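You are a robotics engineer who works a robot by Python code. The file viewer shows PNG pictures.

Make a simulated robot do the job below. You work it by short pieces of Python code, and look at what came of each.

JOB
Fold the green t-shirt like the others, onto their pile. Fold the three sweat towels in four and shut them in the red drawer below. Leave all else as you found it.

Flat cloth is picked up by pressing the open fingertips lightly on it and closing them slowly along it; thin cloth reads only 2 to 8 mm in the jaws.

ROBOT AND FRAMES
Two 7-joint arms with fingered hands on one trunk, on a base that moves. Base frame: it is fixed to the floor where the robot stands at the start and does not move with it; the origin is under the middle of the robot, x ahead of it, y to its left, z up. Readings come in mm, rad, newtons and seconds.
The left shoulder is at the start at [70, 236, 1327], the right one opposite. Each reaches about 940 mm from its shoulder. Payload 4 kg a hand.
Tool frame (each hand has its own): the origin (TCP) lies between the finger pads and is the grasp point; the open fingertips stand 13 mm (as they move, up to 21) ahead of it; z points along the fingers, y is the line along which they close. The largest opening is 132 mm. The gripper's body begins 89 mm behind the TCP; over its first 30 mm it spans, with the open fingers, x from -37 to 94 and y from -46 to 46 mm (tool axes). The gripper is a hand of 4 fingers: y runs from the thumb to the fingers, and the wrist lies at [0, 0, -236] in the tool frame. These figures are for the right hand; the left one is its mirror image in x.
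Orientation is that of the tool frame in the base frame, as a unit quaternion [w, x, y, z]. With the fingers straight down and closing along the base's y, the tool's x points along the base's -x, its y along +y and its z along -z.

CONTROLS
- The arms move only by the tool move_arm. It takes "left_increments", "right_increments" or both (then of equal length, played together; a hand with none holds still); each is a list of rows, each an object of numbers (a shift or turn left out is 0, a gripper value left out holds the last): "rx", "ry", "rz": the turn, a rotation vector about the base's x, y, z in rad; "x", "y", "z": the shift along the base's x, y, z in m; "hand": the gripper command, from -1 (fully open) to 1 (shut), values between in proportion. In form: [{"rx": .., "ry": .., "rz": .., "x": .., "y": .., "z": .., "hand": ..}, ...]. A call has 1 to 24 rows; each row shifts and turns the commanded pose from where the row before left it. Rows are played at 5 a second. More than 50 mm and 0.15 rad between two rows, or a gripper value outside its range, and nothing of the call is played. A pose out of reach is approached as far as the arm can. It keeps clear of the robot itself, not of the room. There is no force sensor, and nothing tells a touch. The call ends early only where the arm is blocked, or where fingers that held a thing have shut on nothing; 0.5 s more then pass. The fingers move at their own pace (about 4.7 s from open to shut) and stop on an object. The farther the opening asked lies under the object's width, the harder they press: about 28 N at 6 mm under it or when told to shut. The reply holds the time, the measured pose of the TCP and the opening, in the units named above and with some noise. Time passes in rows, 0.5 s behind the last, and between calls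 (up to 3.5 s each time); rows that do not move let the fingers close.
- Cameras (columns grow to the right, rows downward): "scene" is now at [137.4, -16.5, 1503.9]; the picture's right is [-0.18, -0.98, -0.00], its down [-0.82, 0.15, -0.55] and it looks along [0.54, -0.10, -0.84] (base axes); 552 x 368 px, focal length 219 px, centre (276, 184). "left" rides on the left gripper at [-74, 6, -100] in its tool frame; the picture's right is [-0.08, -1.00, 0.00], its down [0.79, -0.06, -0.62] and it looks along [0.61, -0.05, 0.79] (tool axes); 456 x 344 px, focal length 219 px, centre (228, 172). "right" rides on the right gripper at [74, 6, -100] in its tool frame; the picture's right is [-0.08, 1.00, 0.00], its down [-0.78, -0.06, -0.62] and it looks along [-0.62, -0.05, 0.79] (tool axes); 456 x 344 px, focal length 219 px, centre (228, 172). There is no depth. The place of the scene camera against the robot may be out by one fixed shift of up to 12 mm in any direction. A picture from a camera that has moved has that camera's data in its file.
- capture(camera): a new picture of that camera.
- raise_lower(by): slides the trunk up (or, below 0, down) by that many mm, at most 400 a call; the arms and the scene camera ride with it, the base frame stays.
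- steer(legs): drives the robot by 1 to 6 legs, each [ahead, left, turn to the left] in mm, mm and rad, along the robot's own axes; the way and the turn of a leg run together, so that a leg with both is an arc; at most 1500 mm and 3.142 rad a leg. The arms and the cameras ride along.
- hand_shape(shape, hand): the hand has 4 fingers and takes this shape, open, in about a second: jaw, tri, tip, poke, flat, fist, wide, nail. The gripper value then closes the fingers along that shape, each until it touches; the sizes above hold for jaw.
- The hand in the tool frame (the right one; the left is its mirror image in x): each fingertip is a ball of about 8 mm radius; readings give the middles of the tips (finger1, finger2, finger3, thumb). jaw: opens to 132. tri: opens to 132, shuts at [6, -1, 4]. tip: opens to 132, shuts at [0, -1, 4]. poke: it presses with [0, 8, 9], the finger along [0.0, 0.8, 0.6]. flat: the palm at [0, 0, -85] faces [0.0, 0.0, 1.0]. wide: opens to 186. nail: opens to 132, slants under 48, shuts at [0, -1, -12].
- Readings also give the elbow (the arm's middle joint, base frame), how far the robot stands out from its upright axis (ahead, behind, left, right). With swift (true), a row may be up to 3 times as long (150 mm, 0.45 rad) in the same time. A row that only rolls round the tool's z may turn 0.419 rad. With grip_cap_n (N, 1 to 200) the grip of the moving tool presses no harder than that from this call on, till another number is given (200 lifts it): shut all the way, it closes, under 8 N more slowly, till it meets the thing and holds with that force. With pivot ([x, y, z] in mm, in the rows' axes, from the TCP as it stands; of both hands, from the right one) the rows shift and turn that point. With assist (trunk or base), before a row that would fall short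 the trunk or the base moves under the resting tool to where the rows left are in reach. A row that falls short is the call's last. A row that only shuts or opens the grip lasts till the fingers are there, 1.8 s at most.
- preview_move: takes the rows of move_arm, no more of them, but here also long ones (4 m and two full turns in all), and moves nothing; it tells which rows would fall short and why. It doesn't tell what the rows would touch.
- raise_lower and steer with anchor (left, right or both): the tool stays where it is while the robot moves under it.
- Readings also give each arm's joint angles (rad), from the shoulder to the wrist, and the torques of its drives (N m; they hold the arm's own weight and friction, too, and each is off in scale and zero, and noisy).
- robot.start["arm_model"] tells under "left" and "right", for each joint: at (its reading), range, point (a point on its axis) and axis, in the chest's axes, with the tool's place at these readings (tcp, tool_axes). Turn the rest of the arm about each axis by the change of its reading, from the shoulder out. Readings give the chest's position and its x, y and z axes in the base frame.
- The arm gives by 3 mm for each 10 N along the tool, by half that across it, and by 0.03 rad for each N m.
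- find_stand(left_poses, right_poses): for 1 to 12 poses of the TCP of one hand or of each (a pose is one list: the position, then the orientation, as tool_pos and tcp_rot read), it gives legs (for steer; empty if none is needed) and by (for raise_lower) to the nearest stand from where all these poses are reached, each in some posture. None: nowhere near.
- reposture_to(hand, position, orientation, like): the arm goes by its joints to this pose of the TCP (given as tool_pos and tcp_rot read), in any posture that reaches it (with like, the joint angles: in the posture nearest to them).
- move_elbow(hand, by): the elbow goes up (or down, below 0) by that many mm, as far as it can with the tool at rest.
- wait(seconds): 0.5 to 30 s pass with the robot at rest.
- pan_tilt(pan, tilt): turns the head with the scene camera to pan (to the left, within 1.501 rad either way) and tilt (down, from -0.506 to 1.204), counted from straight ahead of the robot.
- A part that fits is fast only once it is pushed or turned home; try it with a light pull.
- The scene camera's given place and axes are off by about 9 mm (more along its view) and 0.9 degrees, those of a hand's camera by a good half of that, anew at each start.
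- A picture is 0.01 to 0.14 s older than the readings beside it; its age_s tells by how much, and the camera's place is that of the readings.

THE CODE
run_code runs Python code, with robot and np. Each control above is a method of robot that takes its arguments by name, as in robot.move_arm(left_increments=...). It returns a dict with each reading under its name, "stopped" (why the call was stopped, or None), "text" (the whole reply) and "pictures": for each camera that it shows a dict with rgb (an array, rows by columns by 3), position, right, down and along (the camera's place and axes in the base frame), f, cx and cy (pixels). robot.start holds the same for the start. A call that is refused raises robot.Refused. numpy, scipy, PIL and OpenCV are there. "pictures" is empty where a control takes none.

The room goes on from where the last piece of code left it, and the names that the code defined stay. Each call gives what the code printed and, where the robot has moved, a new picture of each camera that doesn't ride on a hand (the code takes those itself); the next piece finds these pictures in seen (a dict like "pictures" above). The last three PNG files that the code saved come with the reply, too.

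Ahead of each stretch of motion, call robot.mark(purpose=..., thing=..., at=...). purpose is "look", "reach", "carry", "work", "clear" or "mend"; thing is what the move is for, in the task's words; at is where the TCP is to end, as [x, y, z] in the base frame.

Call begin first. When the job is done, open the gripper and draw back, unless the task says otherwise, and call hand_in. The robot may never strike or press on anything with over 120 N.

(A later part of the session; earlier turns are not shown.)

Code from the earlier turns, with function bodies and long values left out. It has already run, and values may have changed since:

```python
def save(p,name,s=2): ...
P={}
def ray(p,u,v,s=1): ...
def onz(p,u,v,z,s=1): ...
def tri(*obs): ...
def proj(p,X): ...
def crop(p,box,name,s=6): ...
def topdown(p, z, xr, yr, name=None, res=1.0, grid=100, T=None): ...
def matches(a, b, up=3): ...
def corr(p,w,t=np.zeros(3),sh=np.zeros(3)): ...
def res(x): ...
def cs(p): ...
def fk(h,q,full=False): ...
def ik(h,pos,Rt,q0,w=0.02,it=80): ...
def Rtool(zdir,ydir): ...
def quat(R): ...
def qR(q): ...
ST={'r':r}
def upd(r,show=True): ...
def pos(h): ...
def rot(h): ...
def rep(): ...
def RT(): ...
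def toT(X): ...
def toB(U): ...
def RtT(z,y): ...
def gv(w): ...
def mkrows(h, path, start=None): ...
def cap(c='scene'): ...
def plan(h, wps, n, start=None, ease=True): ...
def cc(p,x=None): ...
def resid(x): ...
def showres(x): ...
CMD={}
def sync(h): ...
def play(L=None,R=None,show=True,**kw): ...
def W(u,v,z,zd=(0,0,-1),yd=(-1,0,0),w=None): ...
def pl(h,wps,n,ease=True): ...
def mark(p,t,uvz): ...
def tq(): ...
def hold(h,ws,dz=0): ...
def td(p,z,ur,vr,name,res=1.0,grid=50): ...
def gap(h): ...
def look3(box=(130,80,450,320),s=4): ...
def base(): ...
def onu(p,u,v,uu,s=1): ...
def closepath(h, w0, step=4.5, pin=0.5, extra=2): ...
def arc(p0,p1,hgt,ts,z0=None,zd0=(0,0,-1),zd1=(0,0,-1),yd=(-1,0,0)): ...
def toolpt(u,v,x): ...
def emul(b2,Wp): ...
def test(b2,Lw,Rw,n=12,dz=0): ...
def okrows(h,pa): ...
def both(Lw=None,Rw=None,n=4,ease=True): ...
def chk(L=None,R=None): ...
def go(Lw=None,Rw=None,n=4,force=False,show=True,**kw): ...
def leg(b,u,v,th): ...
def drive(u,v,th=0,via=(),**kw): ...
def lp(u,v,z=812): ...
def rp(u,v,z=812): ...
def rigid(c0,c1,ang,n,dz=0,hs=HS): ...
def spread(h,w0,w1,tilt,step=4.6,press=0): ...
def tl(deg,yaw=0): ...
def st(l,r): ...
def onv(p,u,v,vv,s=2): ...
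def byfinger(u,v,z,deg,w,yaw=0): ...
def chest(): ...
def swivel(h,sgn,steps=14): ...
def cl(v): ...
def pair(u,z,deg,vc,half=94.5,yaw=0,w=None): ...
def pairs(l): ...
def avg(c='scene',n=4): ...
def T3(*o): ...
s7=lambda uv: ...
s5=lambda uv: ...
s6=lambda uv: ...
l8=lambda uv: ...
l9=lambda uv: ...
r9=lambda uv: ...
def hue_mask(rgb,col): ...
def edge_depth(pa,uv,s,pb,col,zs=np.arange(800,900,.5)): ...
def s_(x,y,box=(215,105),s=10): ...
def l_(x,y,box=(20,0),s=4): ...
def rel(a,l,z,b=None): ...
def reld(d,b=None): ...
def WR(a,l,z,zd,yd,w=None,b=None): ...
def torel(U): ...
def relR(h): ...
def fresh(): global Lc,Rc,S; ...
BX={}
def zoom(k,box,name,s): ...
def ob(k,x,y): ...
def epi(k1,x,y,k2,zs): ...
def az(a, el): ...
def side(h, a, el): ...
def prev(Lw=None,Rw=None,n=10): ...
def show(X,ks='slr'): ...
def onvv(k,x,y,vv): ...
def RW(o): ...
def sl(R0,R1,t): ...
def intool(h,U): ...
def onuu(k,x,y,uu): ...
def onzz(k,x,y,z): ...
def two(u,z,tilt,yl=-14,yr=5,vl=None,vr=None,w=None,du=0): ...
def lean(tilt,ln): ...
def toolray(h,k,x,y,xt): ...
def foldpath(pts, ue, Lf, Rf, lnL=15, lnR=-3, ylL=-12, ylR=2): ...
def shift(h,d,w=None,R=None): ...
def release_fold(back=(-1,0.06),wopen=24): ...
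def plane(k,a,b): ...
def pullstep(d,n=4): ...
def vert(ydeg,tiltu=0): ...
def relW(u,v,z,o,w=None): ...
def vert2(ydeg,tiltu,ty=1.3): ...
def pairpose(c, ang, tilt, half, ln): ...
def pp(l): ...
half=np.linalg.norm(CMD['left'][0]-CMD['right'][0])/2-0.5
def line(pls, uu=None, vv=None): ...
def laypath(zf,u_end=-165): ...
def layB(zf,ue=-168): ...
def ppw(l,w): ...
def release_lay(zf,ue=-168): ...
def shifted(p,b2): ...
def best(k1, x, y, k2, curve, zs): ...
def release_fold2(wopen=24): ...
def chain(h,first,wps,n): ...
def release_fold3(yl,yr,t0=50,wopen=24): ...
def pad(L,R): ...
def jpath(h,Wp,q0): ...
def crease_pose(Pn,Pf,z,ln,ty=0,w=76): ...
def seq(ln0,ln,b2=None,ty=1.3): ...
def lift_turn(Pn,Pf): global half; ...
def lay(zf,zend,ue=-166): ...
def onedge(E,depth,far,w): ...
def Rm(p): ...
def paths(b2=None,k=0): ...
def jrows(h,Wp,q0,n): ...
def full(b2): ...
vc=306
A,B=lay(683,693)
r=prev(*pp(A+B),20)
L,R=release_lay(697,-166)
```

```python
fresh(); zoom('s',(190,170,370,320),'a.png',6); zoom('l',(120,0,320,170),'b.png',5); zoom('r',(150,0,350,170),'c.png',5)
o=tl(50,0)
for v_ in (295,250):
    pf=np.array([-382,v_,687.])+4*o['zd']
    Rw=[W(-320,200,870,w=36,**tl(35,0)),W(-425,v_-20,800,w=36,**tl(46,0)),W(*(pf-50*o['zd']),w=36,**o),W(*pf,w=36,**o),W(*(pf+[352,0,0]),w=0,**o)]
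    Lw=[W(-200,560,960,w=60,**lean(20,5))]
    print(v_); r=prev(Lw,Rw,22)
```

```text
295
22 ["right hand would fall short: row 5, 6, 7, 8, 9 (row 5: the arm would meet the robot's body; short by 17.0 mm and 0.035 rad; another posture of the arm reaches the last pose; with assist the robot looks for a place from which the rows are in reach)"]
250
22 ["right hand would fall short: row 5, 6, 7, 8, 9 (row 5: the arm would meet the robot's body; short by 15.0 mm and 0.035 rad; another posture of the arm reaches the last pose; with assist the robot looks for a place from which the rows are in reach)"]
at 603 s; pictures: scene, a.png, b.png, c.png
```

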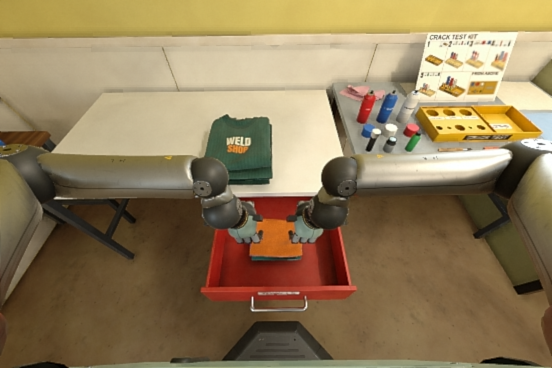

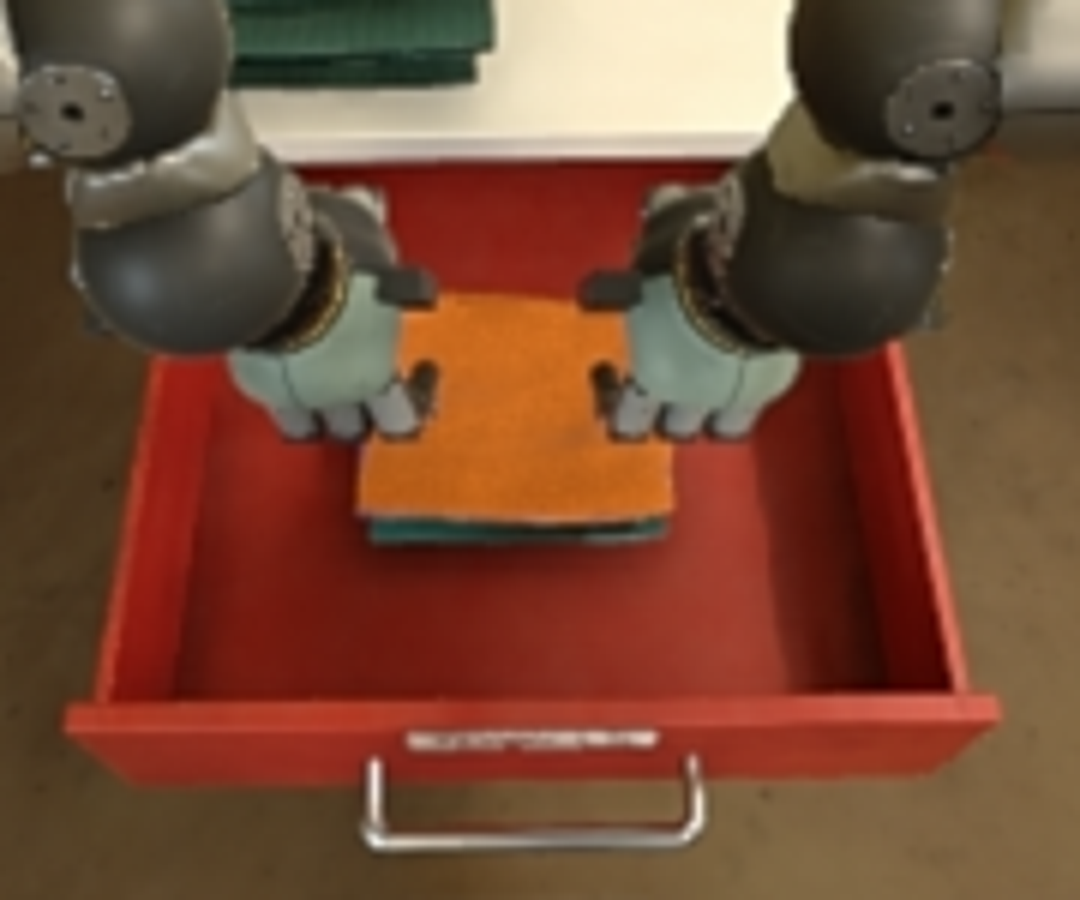

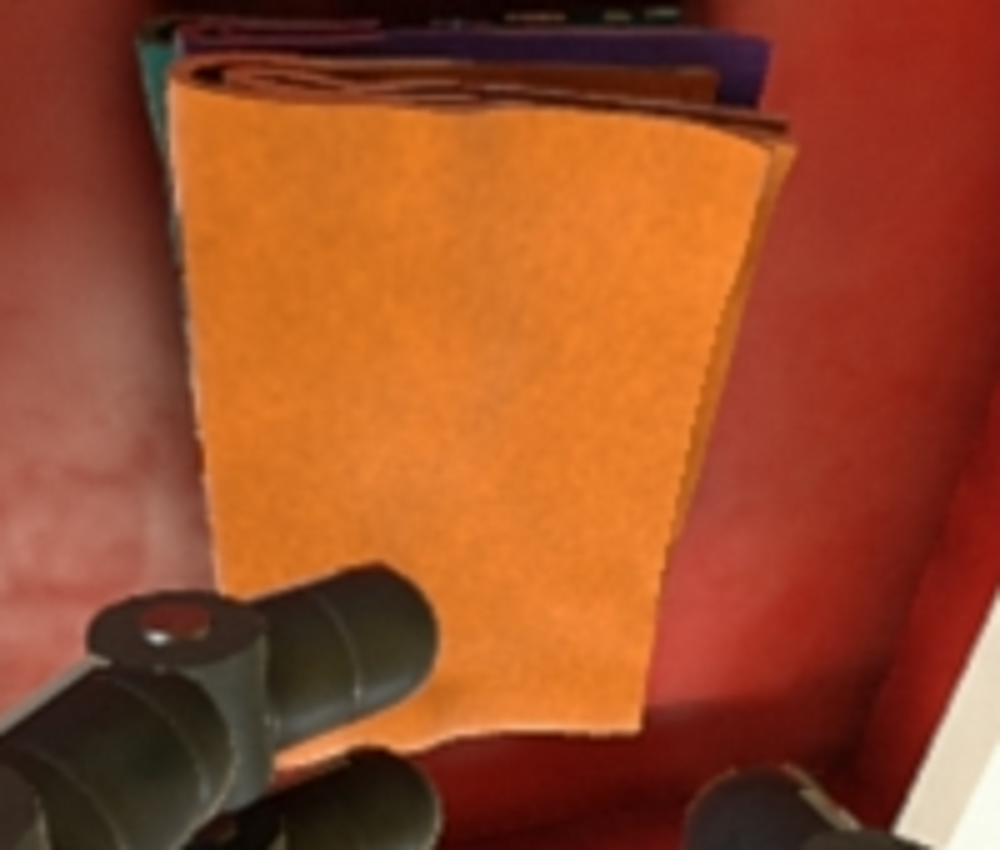

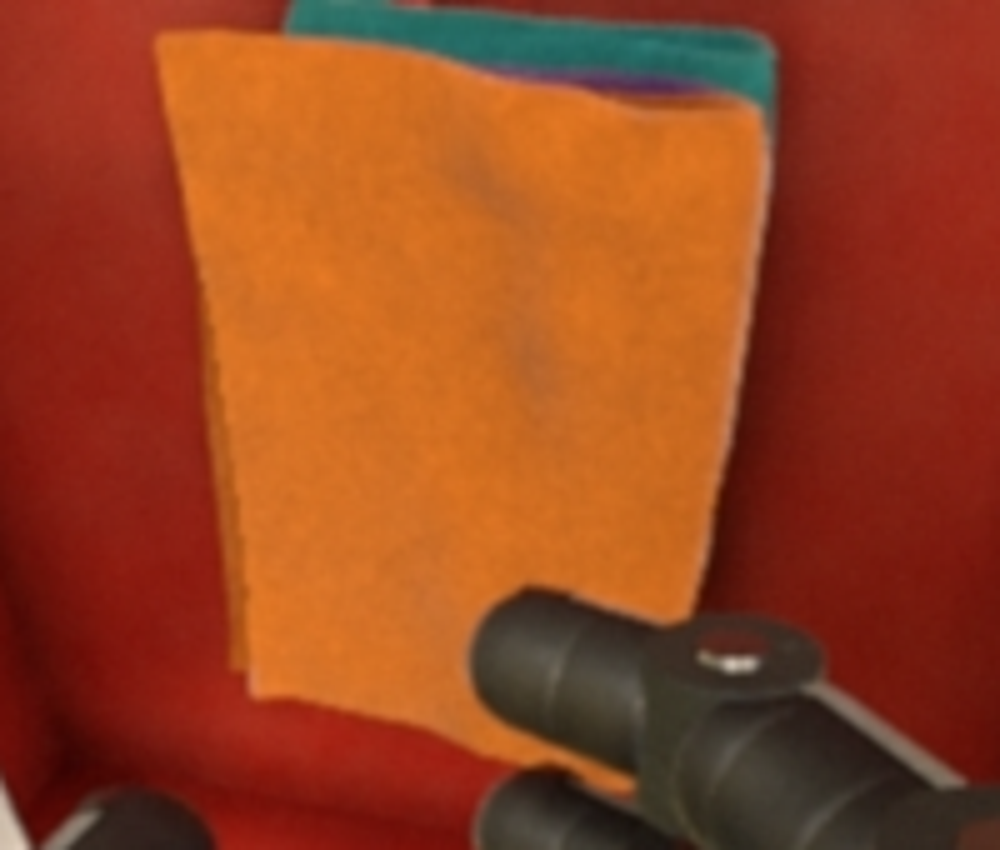

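```python
print('top near L',T3(ob('s',358,512),ob('l',175,90)),'near R',T3(ob('s',675,512),ob('r',760,110)),'far R',T3(ob('l',640,735),ob('r',157,35)),'far L',T3(ob('l',772,150),ob('r',252,695)))
print('bar',onzz('s',530,840,687),onzz('s',372,835,687),onzz('s',695,830,687),'front top',onzz('s',530,727,770))
pf=np.array([-382,290,687.])+4*o['zd']
def shut(b3=None,k=0):
    pre=[[W(-290,300,860,w=36,**tl(30,8)),W(-392,262,790,w=36,**tl(42,10))],
         [W(-300,290,860,w=36,**tl(30,0)),W(-400,270,790,w=36,**tl(42,0))]][k]
    Rw=pre+[W(*(pf-45*o['zd']),w=36,**o),W(*pf,w=36,**o),W(*(pf+[352,0,0]),w=0,**o)]
    Lw=[W(-190,700,960,w=60,**lean(20,5))]
    if b3 is not None: Lw=[emul(b3,x) for x in Lw]; Rw=[emul(b3,x) for x in Rw]
    return Lw,Rw
for b3 in ((-645,450,0),(-645,500,0)):
    for k in (0,1):
        print(b3,k); r=prev(*shut(b3,k),22)
```

```text
top near L (array([-211.,  400.,  717.]), [4.0, 4.0]) near R (array([-209.,  209.,  701.]), [1.4, 1.4]) far R (array([-73., 194., 715.]), [1.3, 1.3]) far L (array([-65., 385., 715.]), [0.2, 0.2])
bar [-386.  300.  687.] [-383.  387.  687.] [-381.  209.  687.] front top [-345.  300.  770.]
(-645, 450, 0) 0
22 ['right hand would fall short: row 14, 15, 16, 17, 18, 19, 20, 21, 22 (row 14: joint 3, 5 at its end (1 is at the shoulder); short by 33.0 mm and 0.0 rad; another posture of the arm reaches the last pose; with assist the robot looks for a place from which the rows are in reach)']
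(-645, 450, 0) 1
22 ['right hand would fall short: row 6, 7, 8, 9, 10 (row 6: joint 3, 5 at its end (1 is at the shoulder); short by 5.0 mm and 0.017 rad; another posture of the arm reaches the last pose; with assist the robot looks for a place from which the rows are in reach)']
(-645, 500, 0) 0
22 ['every row is in reach']
(-645, 500, 0) 1
22 ["right hand would fall short: row 7 (row 7: the arm can't take that pose from this posture; short by 25.0 mm and 0.035 rad; another posture of the arm reaches the last pose; with assist the robot looks for a place from which the rows are in reach)"]
at 603 s; pictures: scene
```

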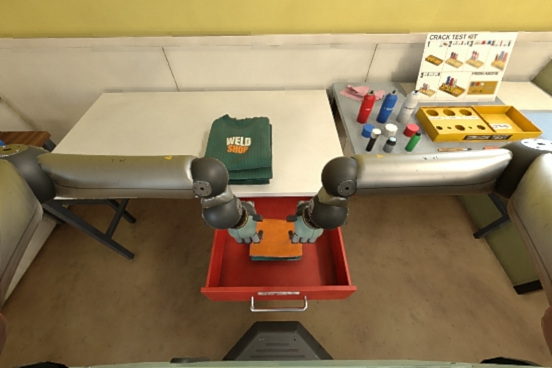

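```python
mark('reach','red drawer handle',pf)
drive(-645,500,0)
fresh(); zoom('s',(220,170,440,330),'a.png',5); zoom('r',(0,0,456,344),'c.png',2)
r=prev(*shut(None,0),22)
```

```text
t 604.8 stop None base [11.0, 167.9, -0.107] chest z 1324.9
  left uvz [-193.1  568.4  912.7] w 29.1 z [ 0.34 -0.16 -0.93] y [-0.94  0.01 -0.34] q [ 1.32  0.57 -1.69  2.14 -1.27 -0.66 -0.14]
  right uvz [-193.2  435.7  912.2] w 29.4 z [ 0.34  0.16 -0.93] y [-0.94 -0.   -0.34] q [ 1.31  0.58 -1.69  2.14 -1.26 -0.66 -0.13]
  base uv [-643.203  498.72     0.004]
22 ['every row is in reach']
at 605 s; pictures: scene, a.png, c.png
```

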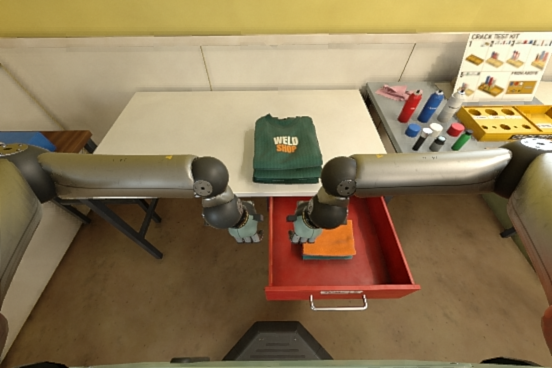

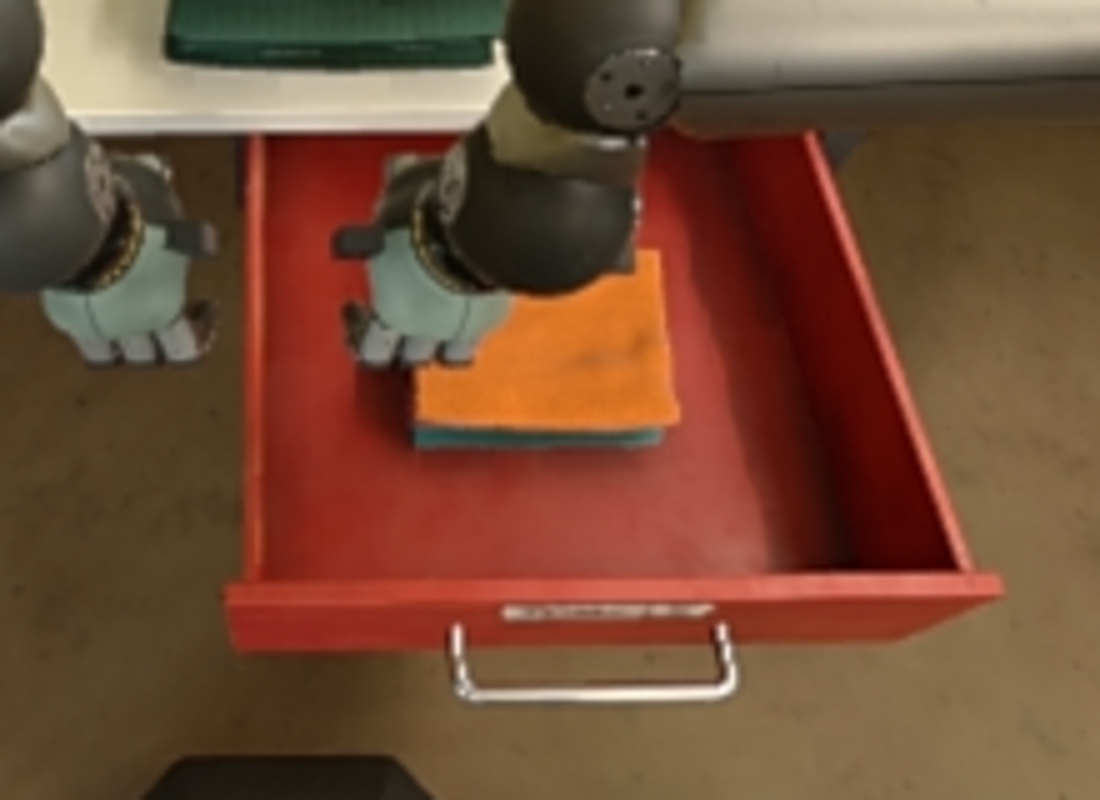

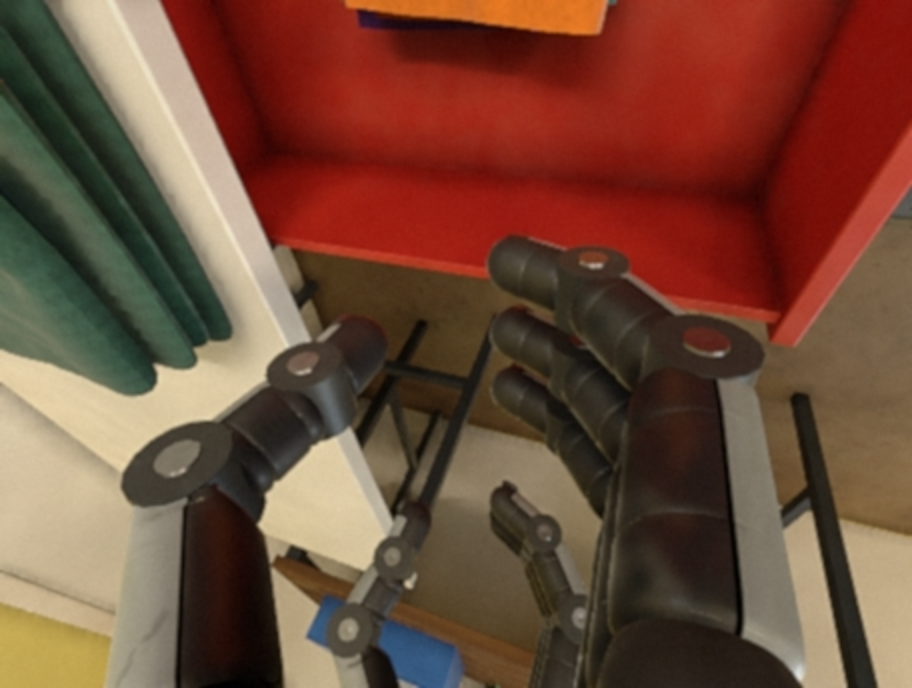

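```python
print('bar',onzz('s',600,693,687),onzz('s',462,688,687),onzz('s',730,682,687))
Lw,Rw=shut(None,0)
r=prev(None,Rw,22)
if 'every row is in reach' in r:
    ok=go(None,Rw[:3],11)
    print(toT(ST['r']['right_elbow']))
    fresh(); zoom('s',(240,220,420,350),'a.png',6); zoom('r',(100,0,400,344),'c.png',3)
    show(toB([-382,290,687]),'sr'); show(toB([-382,240,687]),'sr'); show(toB([-382,350,687]),'sr')
    r=prev(None,Rw[3:],16)
```

```text
bar [-385.  296.  687.] [-381.  386.  687.] [-379.  209.  687.]
22 ['every row is in reach']
t 608.9 stop None base [10.9, 167.7, -0.107] chest z 1324.6
  left uvz [-192.9  567.2  912.8] w 29.1 z [ 0.34 -0.16 -0.93] y [-0.94  0.01 -0.34] q [ 1.31  0.57 -1.69  2.13 -1.26 -0.66 -0.15]
  right uvz [-413.4  290.2  713.1] w 35.0 z [ 0.77 -0.   -0.64] y [-0.64  0.   -0.77] q [-0.12  0.76 -1.71  1.78  1.38 -0.46 -2.52]
  err {'right': [0.0, 0.2, -0.3]}
[-609.279   49.916 1054.   ]
   s [607. 524.]   r [366. 429.]
   s [698. 523.]   r [344. 204.]
   s [498. 525.]   r [384. 605.]
16 ['every row is in reach']
at 609 s; pictures: scene, a.png, c.png
```

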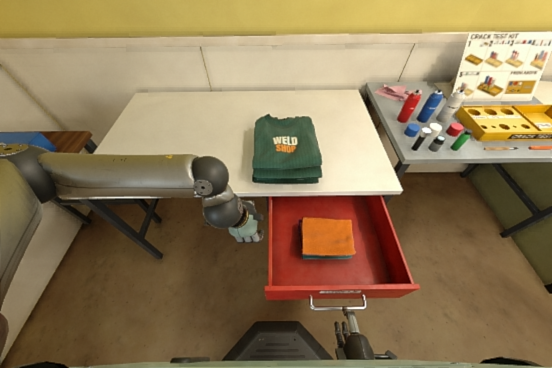

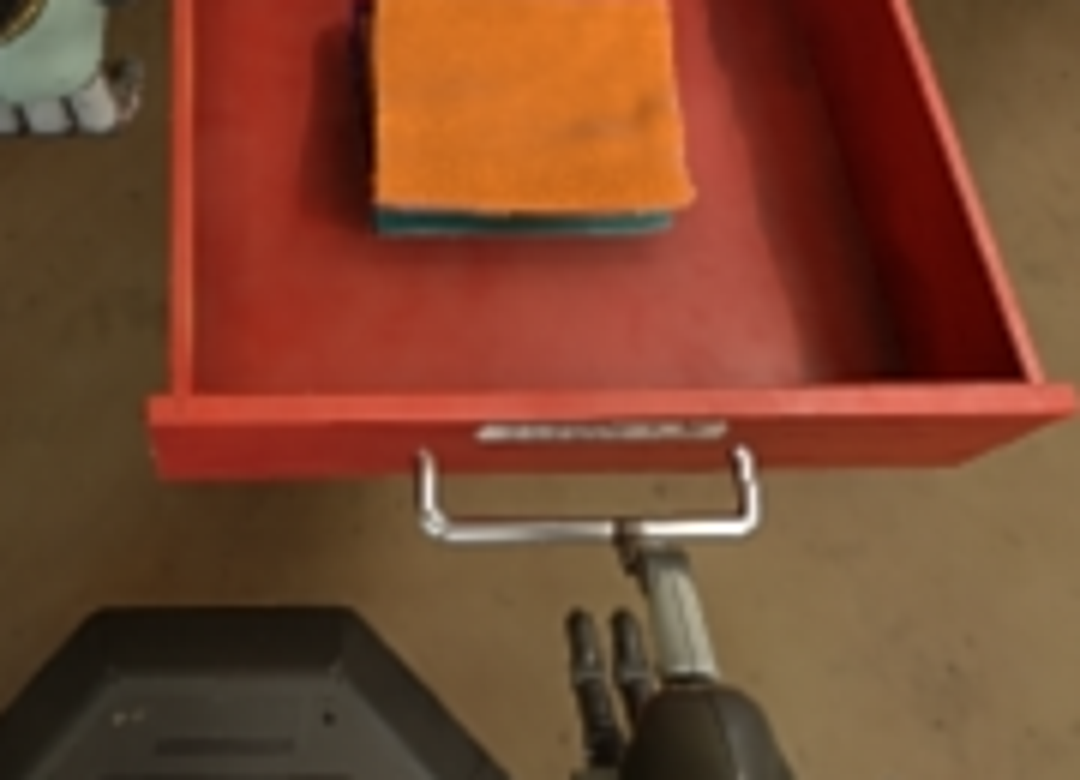

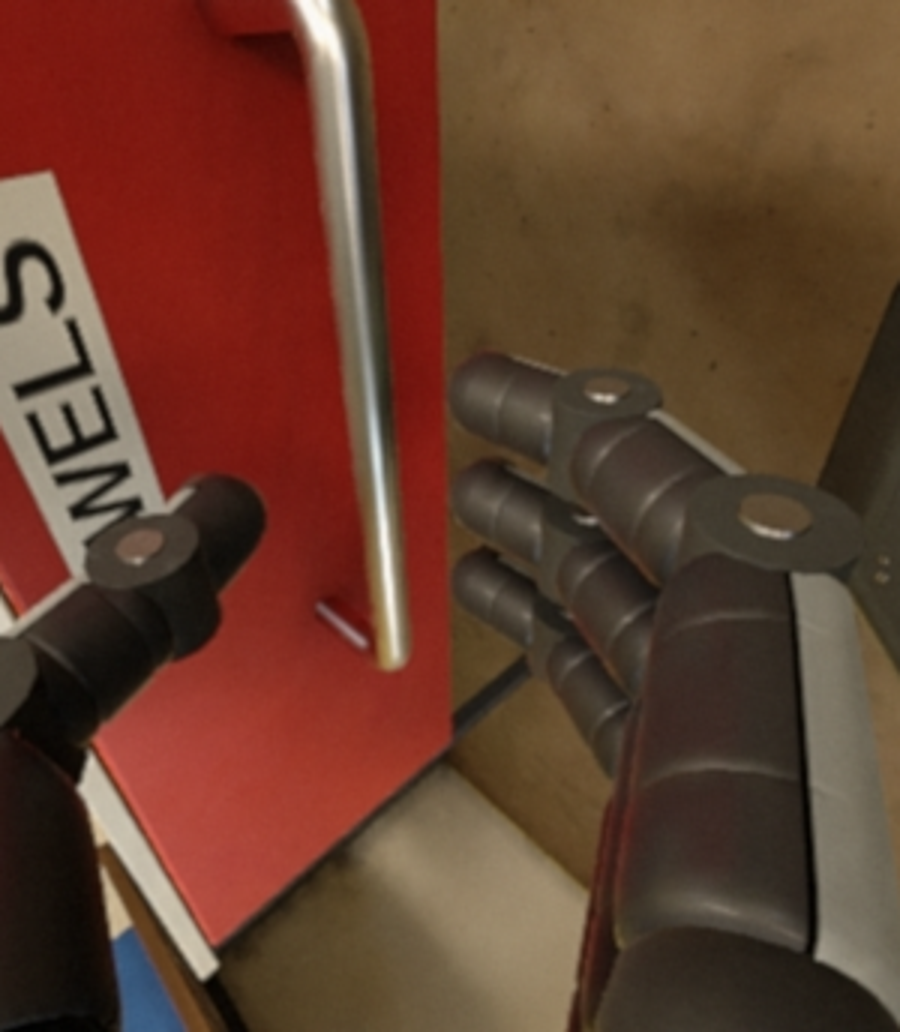

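```python
G=W(*(pf+2*np.array(o['yd'])),w=30,**o)
play(None,pl('right',[G],4),show=False)
play(None,hold('right',[22,14,6,0,0,0]),grip_cap_n=25)
print('gap',gap('right'),ST['r']['right_joint torques'])
p_open=toT(CMD['right'][0]); print(p_open)
mark('work','red drawer, push it shut',p_open+[352,0,0])
if gap('right')>22:
    ok=go(None,[shift('right',(330,0,0))],17)
    print(ok,'gap',gap('right'),ST['r']['right_joint torques'],toT(ST['r']['right_elbow']))
fresh(); zoom('s',(240,150,420,280),'a.png',6); zoom('r',(0,0,456,344),'c.png',2); zoom('l',(0,0,456,344),'b.png',2)
```

```text
t 612.5 stop None base [11.0, 167.7, -0.107] chest z 1324.2
  left uvz [-192.7  567.3  912.7] w 29.1 z [ 0.34 -0.16 -0.93] y [-0.94  0.01 -0.34] q [ 1.32  0.57 -1.69  2.13 -1.26 -0.66 -0.14]
  right uvz [-378.5  290.7  682.8] w 12.9 z [ 0.77 -0.   -0.64] y [-0.64  0.   -0.77] q [-0.16  0.73 -1.53  1.68  1.2  -0.44 -2.45]
  err {'right': [1.7, 0.7, -0.1]}
gap 23.2 [-2.19, 5.5, -1.57, 4.78, 0.26, 0.22, 0.03]
[-380.221  290.     682.897]
STOPPED stopped in row 5 (right hand): the held thing left the tool; the commanded pose is now the measured one
t 614.2 stop stopped in row 5 (right hand): the held thing left the tool; the commanded pose is now the measured one base [11.0, 167.7, -0.107] chest z 1324.3
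  left uvz [-192.9  567.4  912.9] w 29.1 z [ 0.34 -0.16 -0.93] y [-0.94  0.01 -0.34] q [ 1.32  0.57 -1.69  2.13 -1.26 -0.66 -0.14]
  right uvz [-312.3  290.5  679.9] w 3.9 z [ 0.77  0.   -0.64] y [-0.64  0.   -0.77] q [-0.06  0.73 -1.46  1.67  1.05 -0.51 -2.4 ]
True gap 17.0 [3.41, 5.93, 1.91, 5.62, 1.05, 0.82, -0.01] [-585.097   58.648 1045.2  ]
at 614 s; pictures: scene, a.png, c.png, b.png
```

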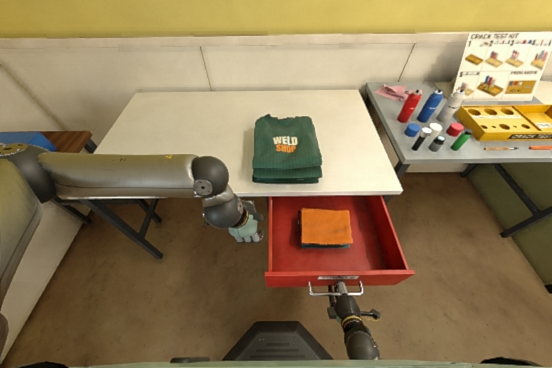

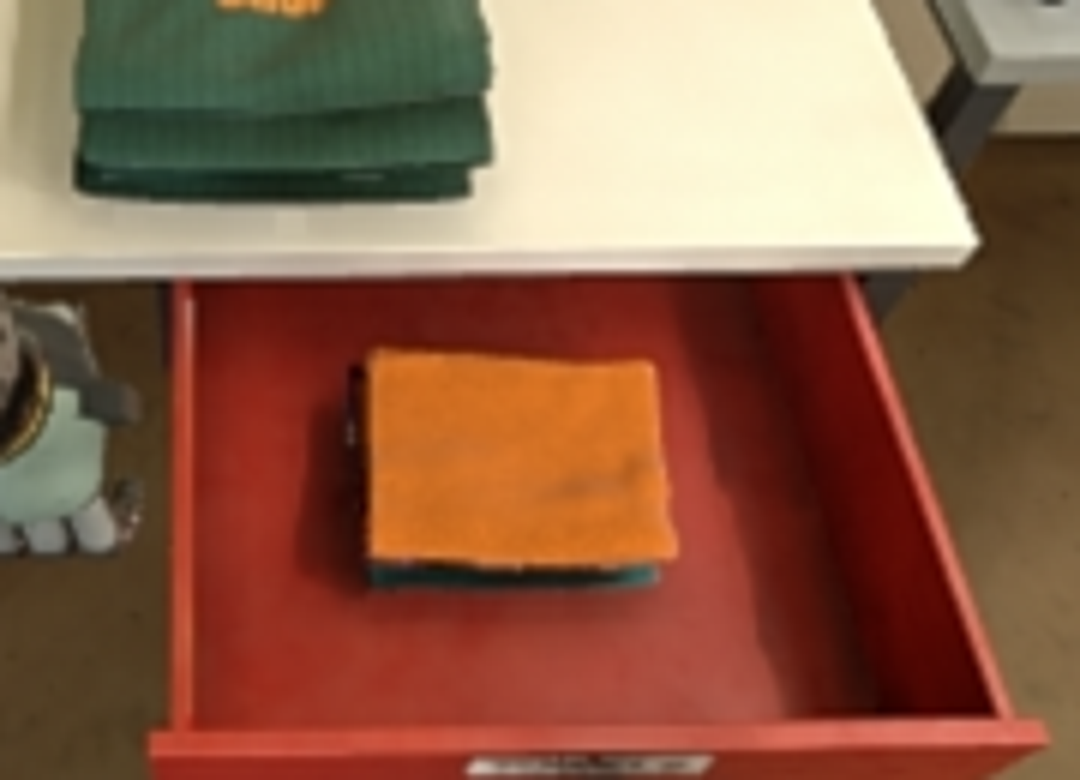

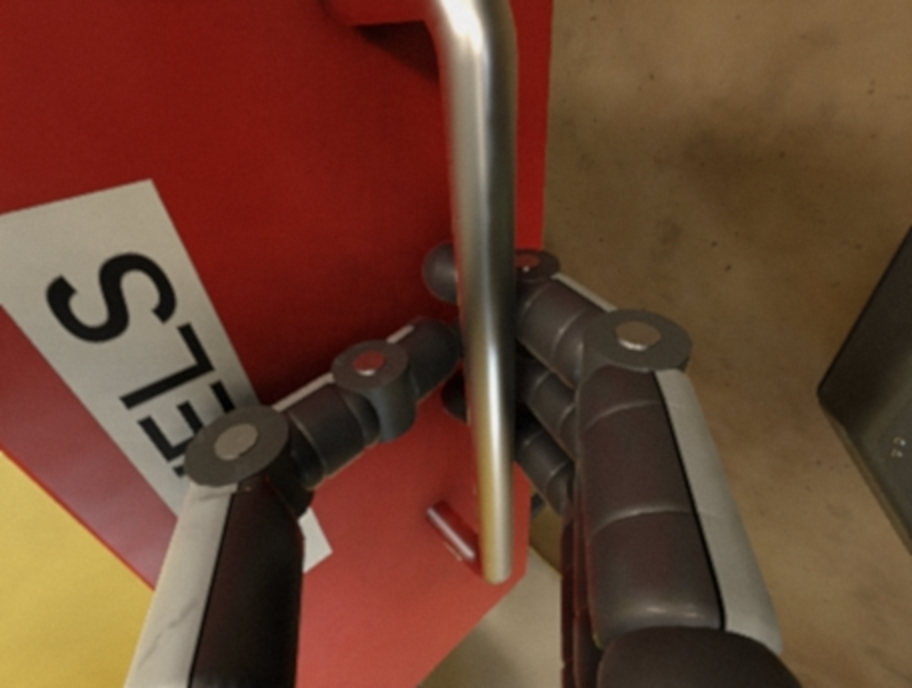

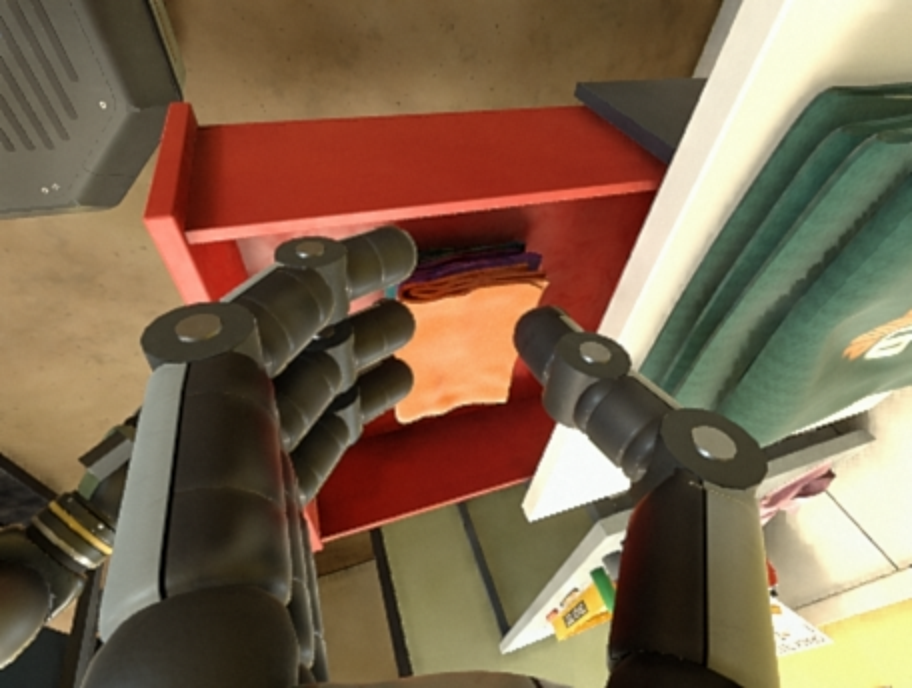

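```python
f=onzz('s',590,755,770); print('front',f, 'inner',onzz('s',590,727,770))
zoom('s',(240,220,420,350),'a.png',6)
BX['r']=((0,0),2)
print('bar in tool',[intool('right',onzz('r',x,y,687)).tolist() for x,y in ((482,200),(488,400))],onzz('r',485,300,687))
print(toT(pos('right')),toT(CMD['right'][0]))
r=prev(None,[shift('right',(320,0,0))],16)
```

```text
front [-304.  304.  770.] inner [-290.  301.  770.]
bar in tool [[54.0, 12.0, -25.0], [6.0, 11.0, -24.0]] [-339.  256.  687.]
[-312.301  290.494  679.9  ] [-312.301  290.494  679.9  ]
16 ['every row is in reach']
at 614 s; pictures: scene, a.png
```

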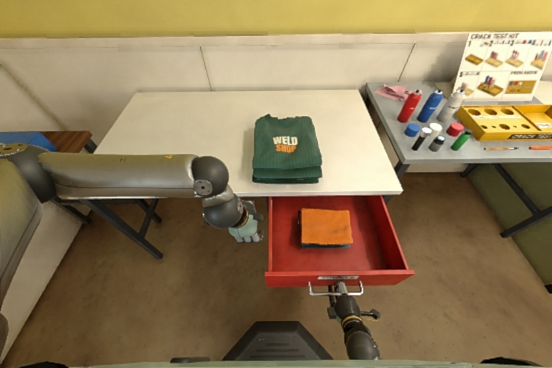

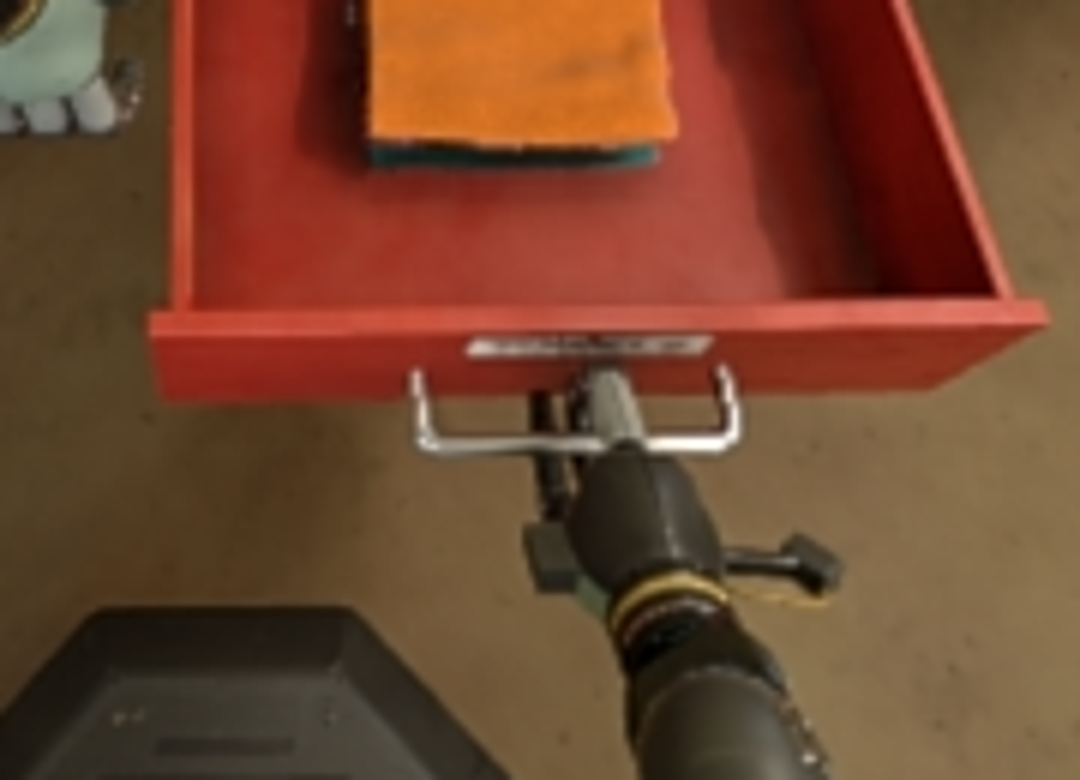

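```python
mark('work','red drawer, push it shut',(-1,290,680))
ok=go(None,[shift('right',(296,0,1))],17)
print(ok,'gap',gap('right'),ST['r']['right_joint torques'],toT(ST['r']['right_elbow']))
fresh(); zoom('s',(240,150,420,280),'a.png',6); zoom('r',(0,0,456,344),'c.png',2); zoom('l',(0,0,456,344),'b.png',2)
```

```text
t 618.1 stop None base [11.0, 167.7, -0.107] chest z 1324.0
  left uvz [-192.2  567.2  912.5] w 29.1 z [ 0.34 -0.16 -0.93] y [-0.94  0.01 -0.34] q [ 1.32  0.57 -1.69  2.14 -1.27 -0.66 -0.14]
  right uvz [-18.2 290.8 677.4] w 0.0 z [ 0.77  0.   -0.64] y [-0.64  0.   -0.77] q [ 0.39  0.52 -1.18  1.19  0.32 -0.52 -2.08]
  err {'right': [-1.9, 0.3, -3.5]}
True gap 12.6 [20.51, 3.18, 8.3, 6.29, 2.88, 1.09, -0.02] [-441.227  121.975 1036.   ]
at 618 s; pictures: scene, a.png, c.png, b.png
```

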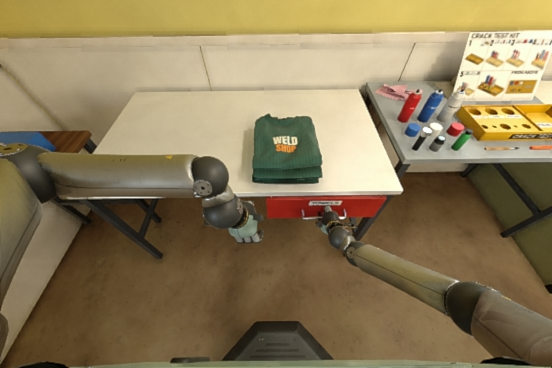

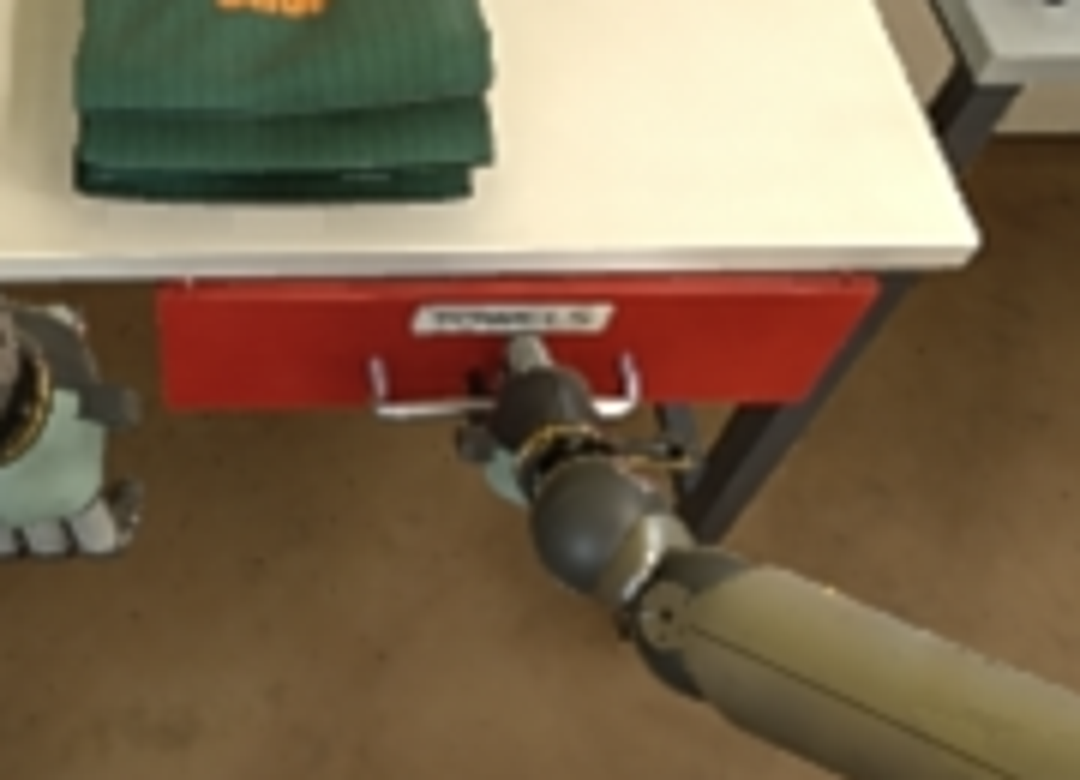

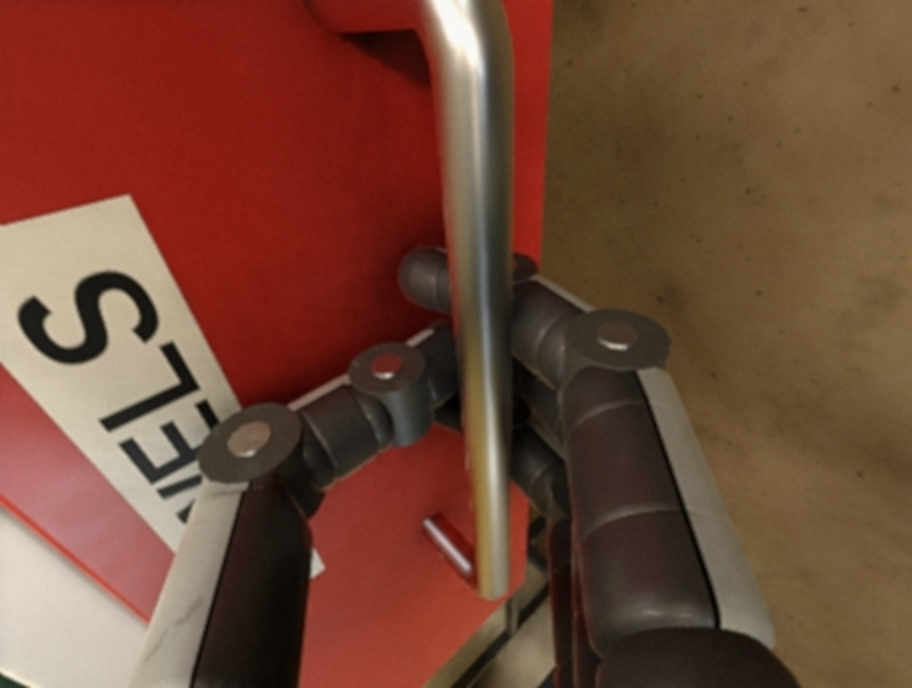

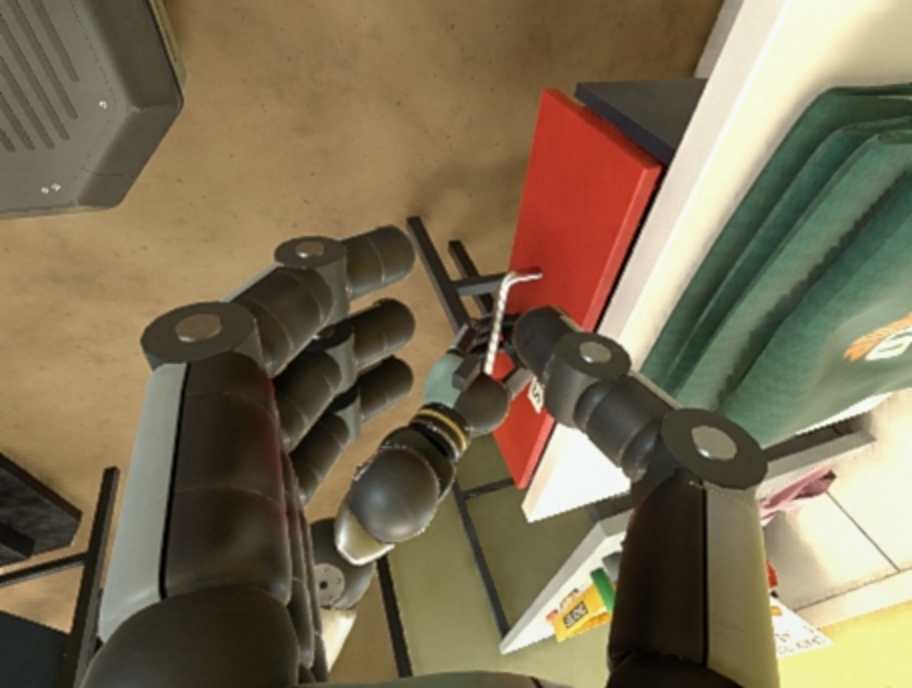

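```python
print('front',onzz('s',300,293,770),onzz('s',750,287,770),'bar',onzz('s',440,408,687))
def pushstep(d,n=3):
    play(None,pl('right',[shift('right',(d,0,0))],n),show=False)
    e=RT().T@(pos('right')-CMD['right'][0]); print(toT(pos('right')).round(1),'err',e.round(1),'tq',ST['r']['right_joint torques'],gap('right'),ST['r']['stopped']); return e
P['l_a']=P['l']
e=pushstep(17,4)
fresh(); zoom('s',(240,150,420,280),'a.png',6); zoom('l',(240,20,380,140),'b.png',7)
```

```text
front [ -6. 446. 770.] [ -5. 144. 770.] bar [-49. 346. 687.]
STOPPED stopped in row 2 (right hand): the held thing left the tool; the commanded pose is now the measured one
t 619.2 stop stopped in row 2 (right hand): the held thing left the tool; the commanded pose is now the measured one base [11.0, 167.7, -0.107] chest z 1324.5
  left uvz [-193.2  567.5  912.6] w 29.1 z [ 0.34 -0.16 -0.93] y [-0.94  0.01 -0.34] q [ 1.32  0.57 -1.69  2.14 -1.27 -0.66 -0.14]
  right uvz [-13.9 290.8 679.4] w 0.0 z [ 0.77  0.   -0.64] y [-0.64  0.   -0.77] q [ 0.4   0.51 -1.18  1.18  0.31 -0.52 -2.08]
[-13.9 290.8 679.4] err [0. 0. 0.] tq [17.53, 3.85, 6.83, 4.95, 1.45, 0.45, 0.11] 15.4 stopped in row 2 (right hand): the held thing left the tool; the commanded pose is now the measured one
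at 619 s; pictures: scene, a.png, b.png
```

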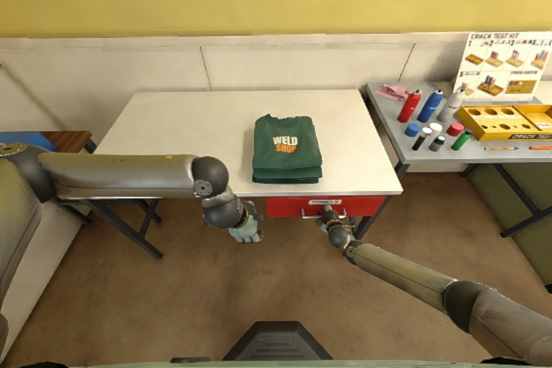

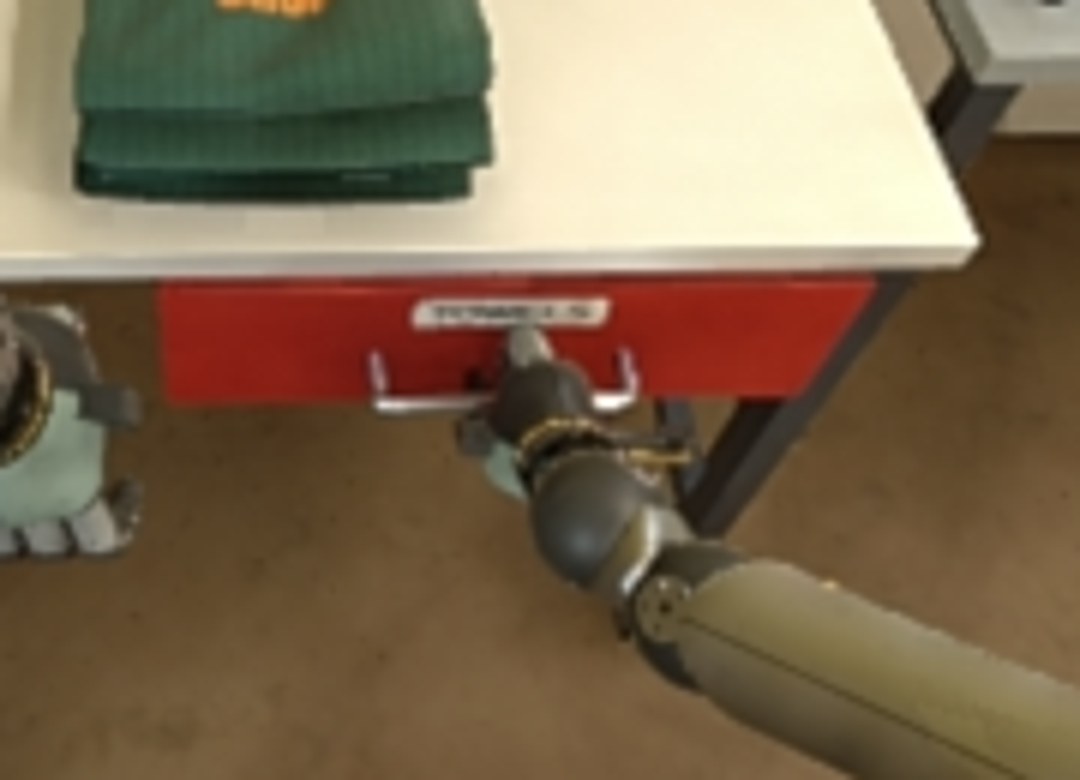

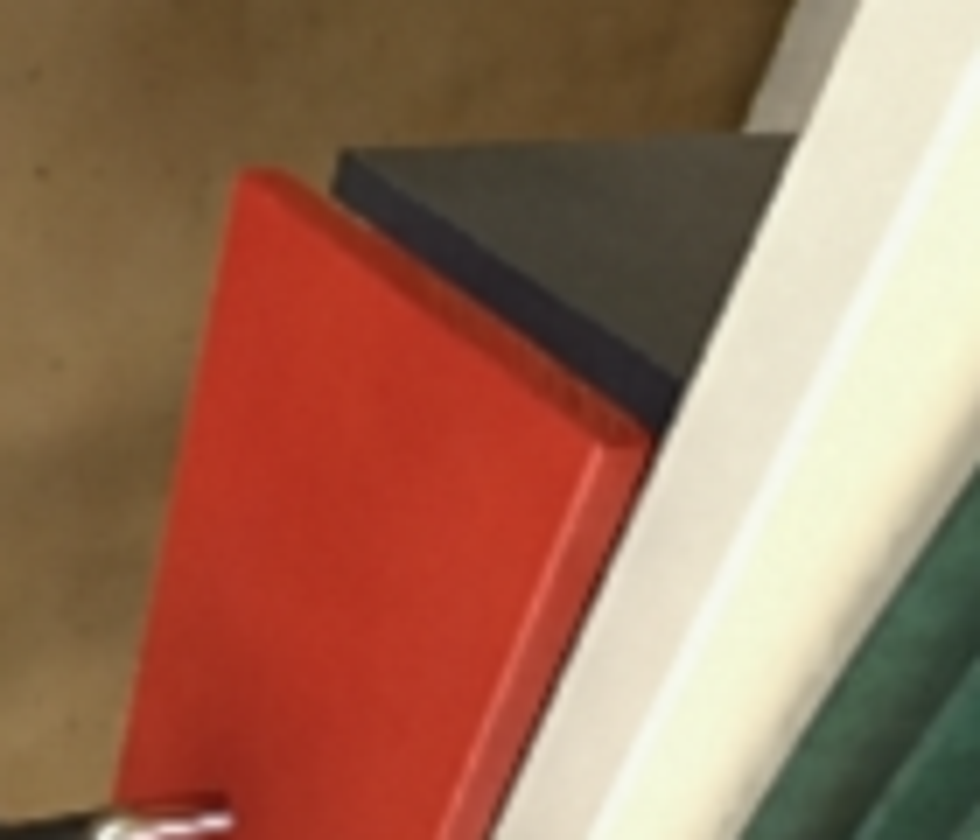

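```python
play(None,[shift('right',(d,0,0.5),8) for d in (3,7,11,14)],show=False)
e=RT().T@(pos('right')-CMD['right'][0]); print(toT(pos('right')).round(1),'err',e.round(1),'tq',ST['r']['right_joint torques'],gap('right'),ST['r']['stopped'])
fresh(); zoom('s',(240,150,420,280),'a.png',6); zoom('l',(240,20,380,140),'b.png',7)
```

```text
[ -5.2 290.7 680. ] err [-5.3 -0.   0.1] tq [21.26, 1.81, 7.82, 5.12, 1.97, 1.32, -0.04] 20.9 None
at 620 s; pictures: scene, a.png, b.png
```

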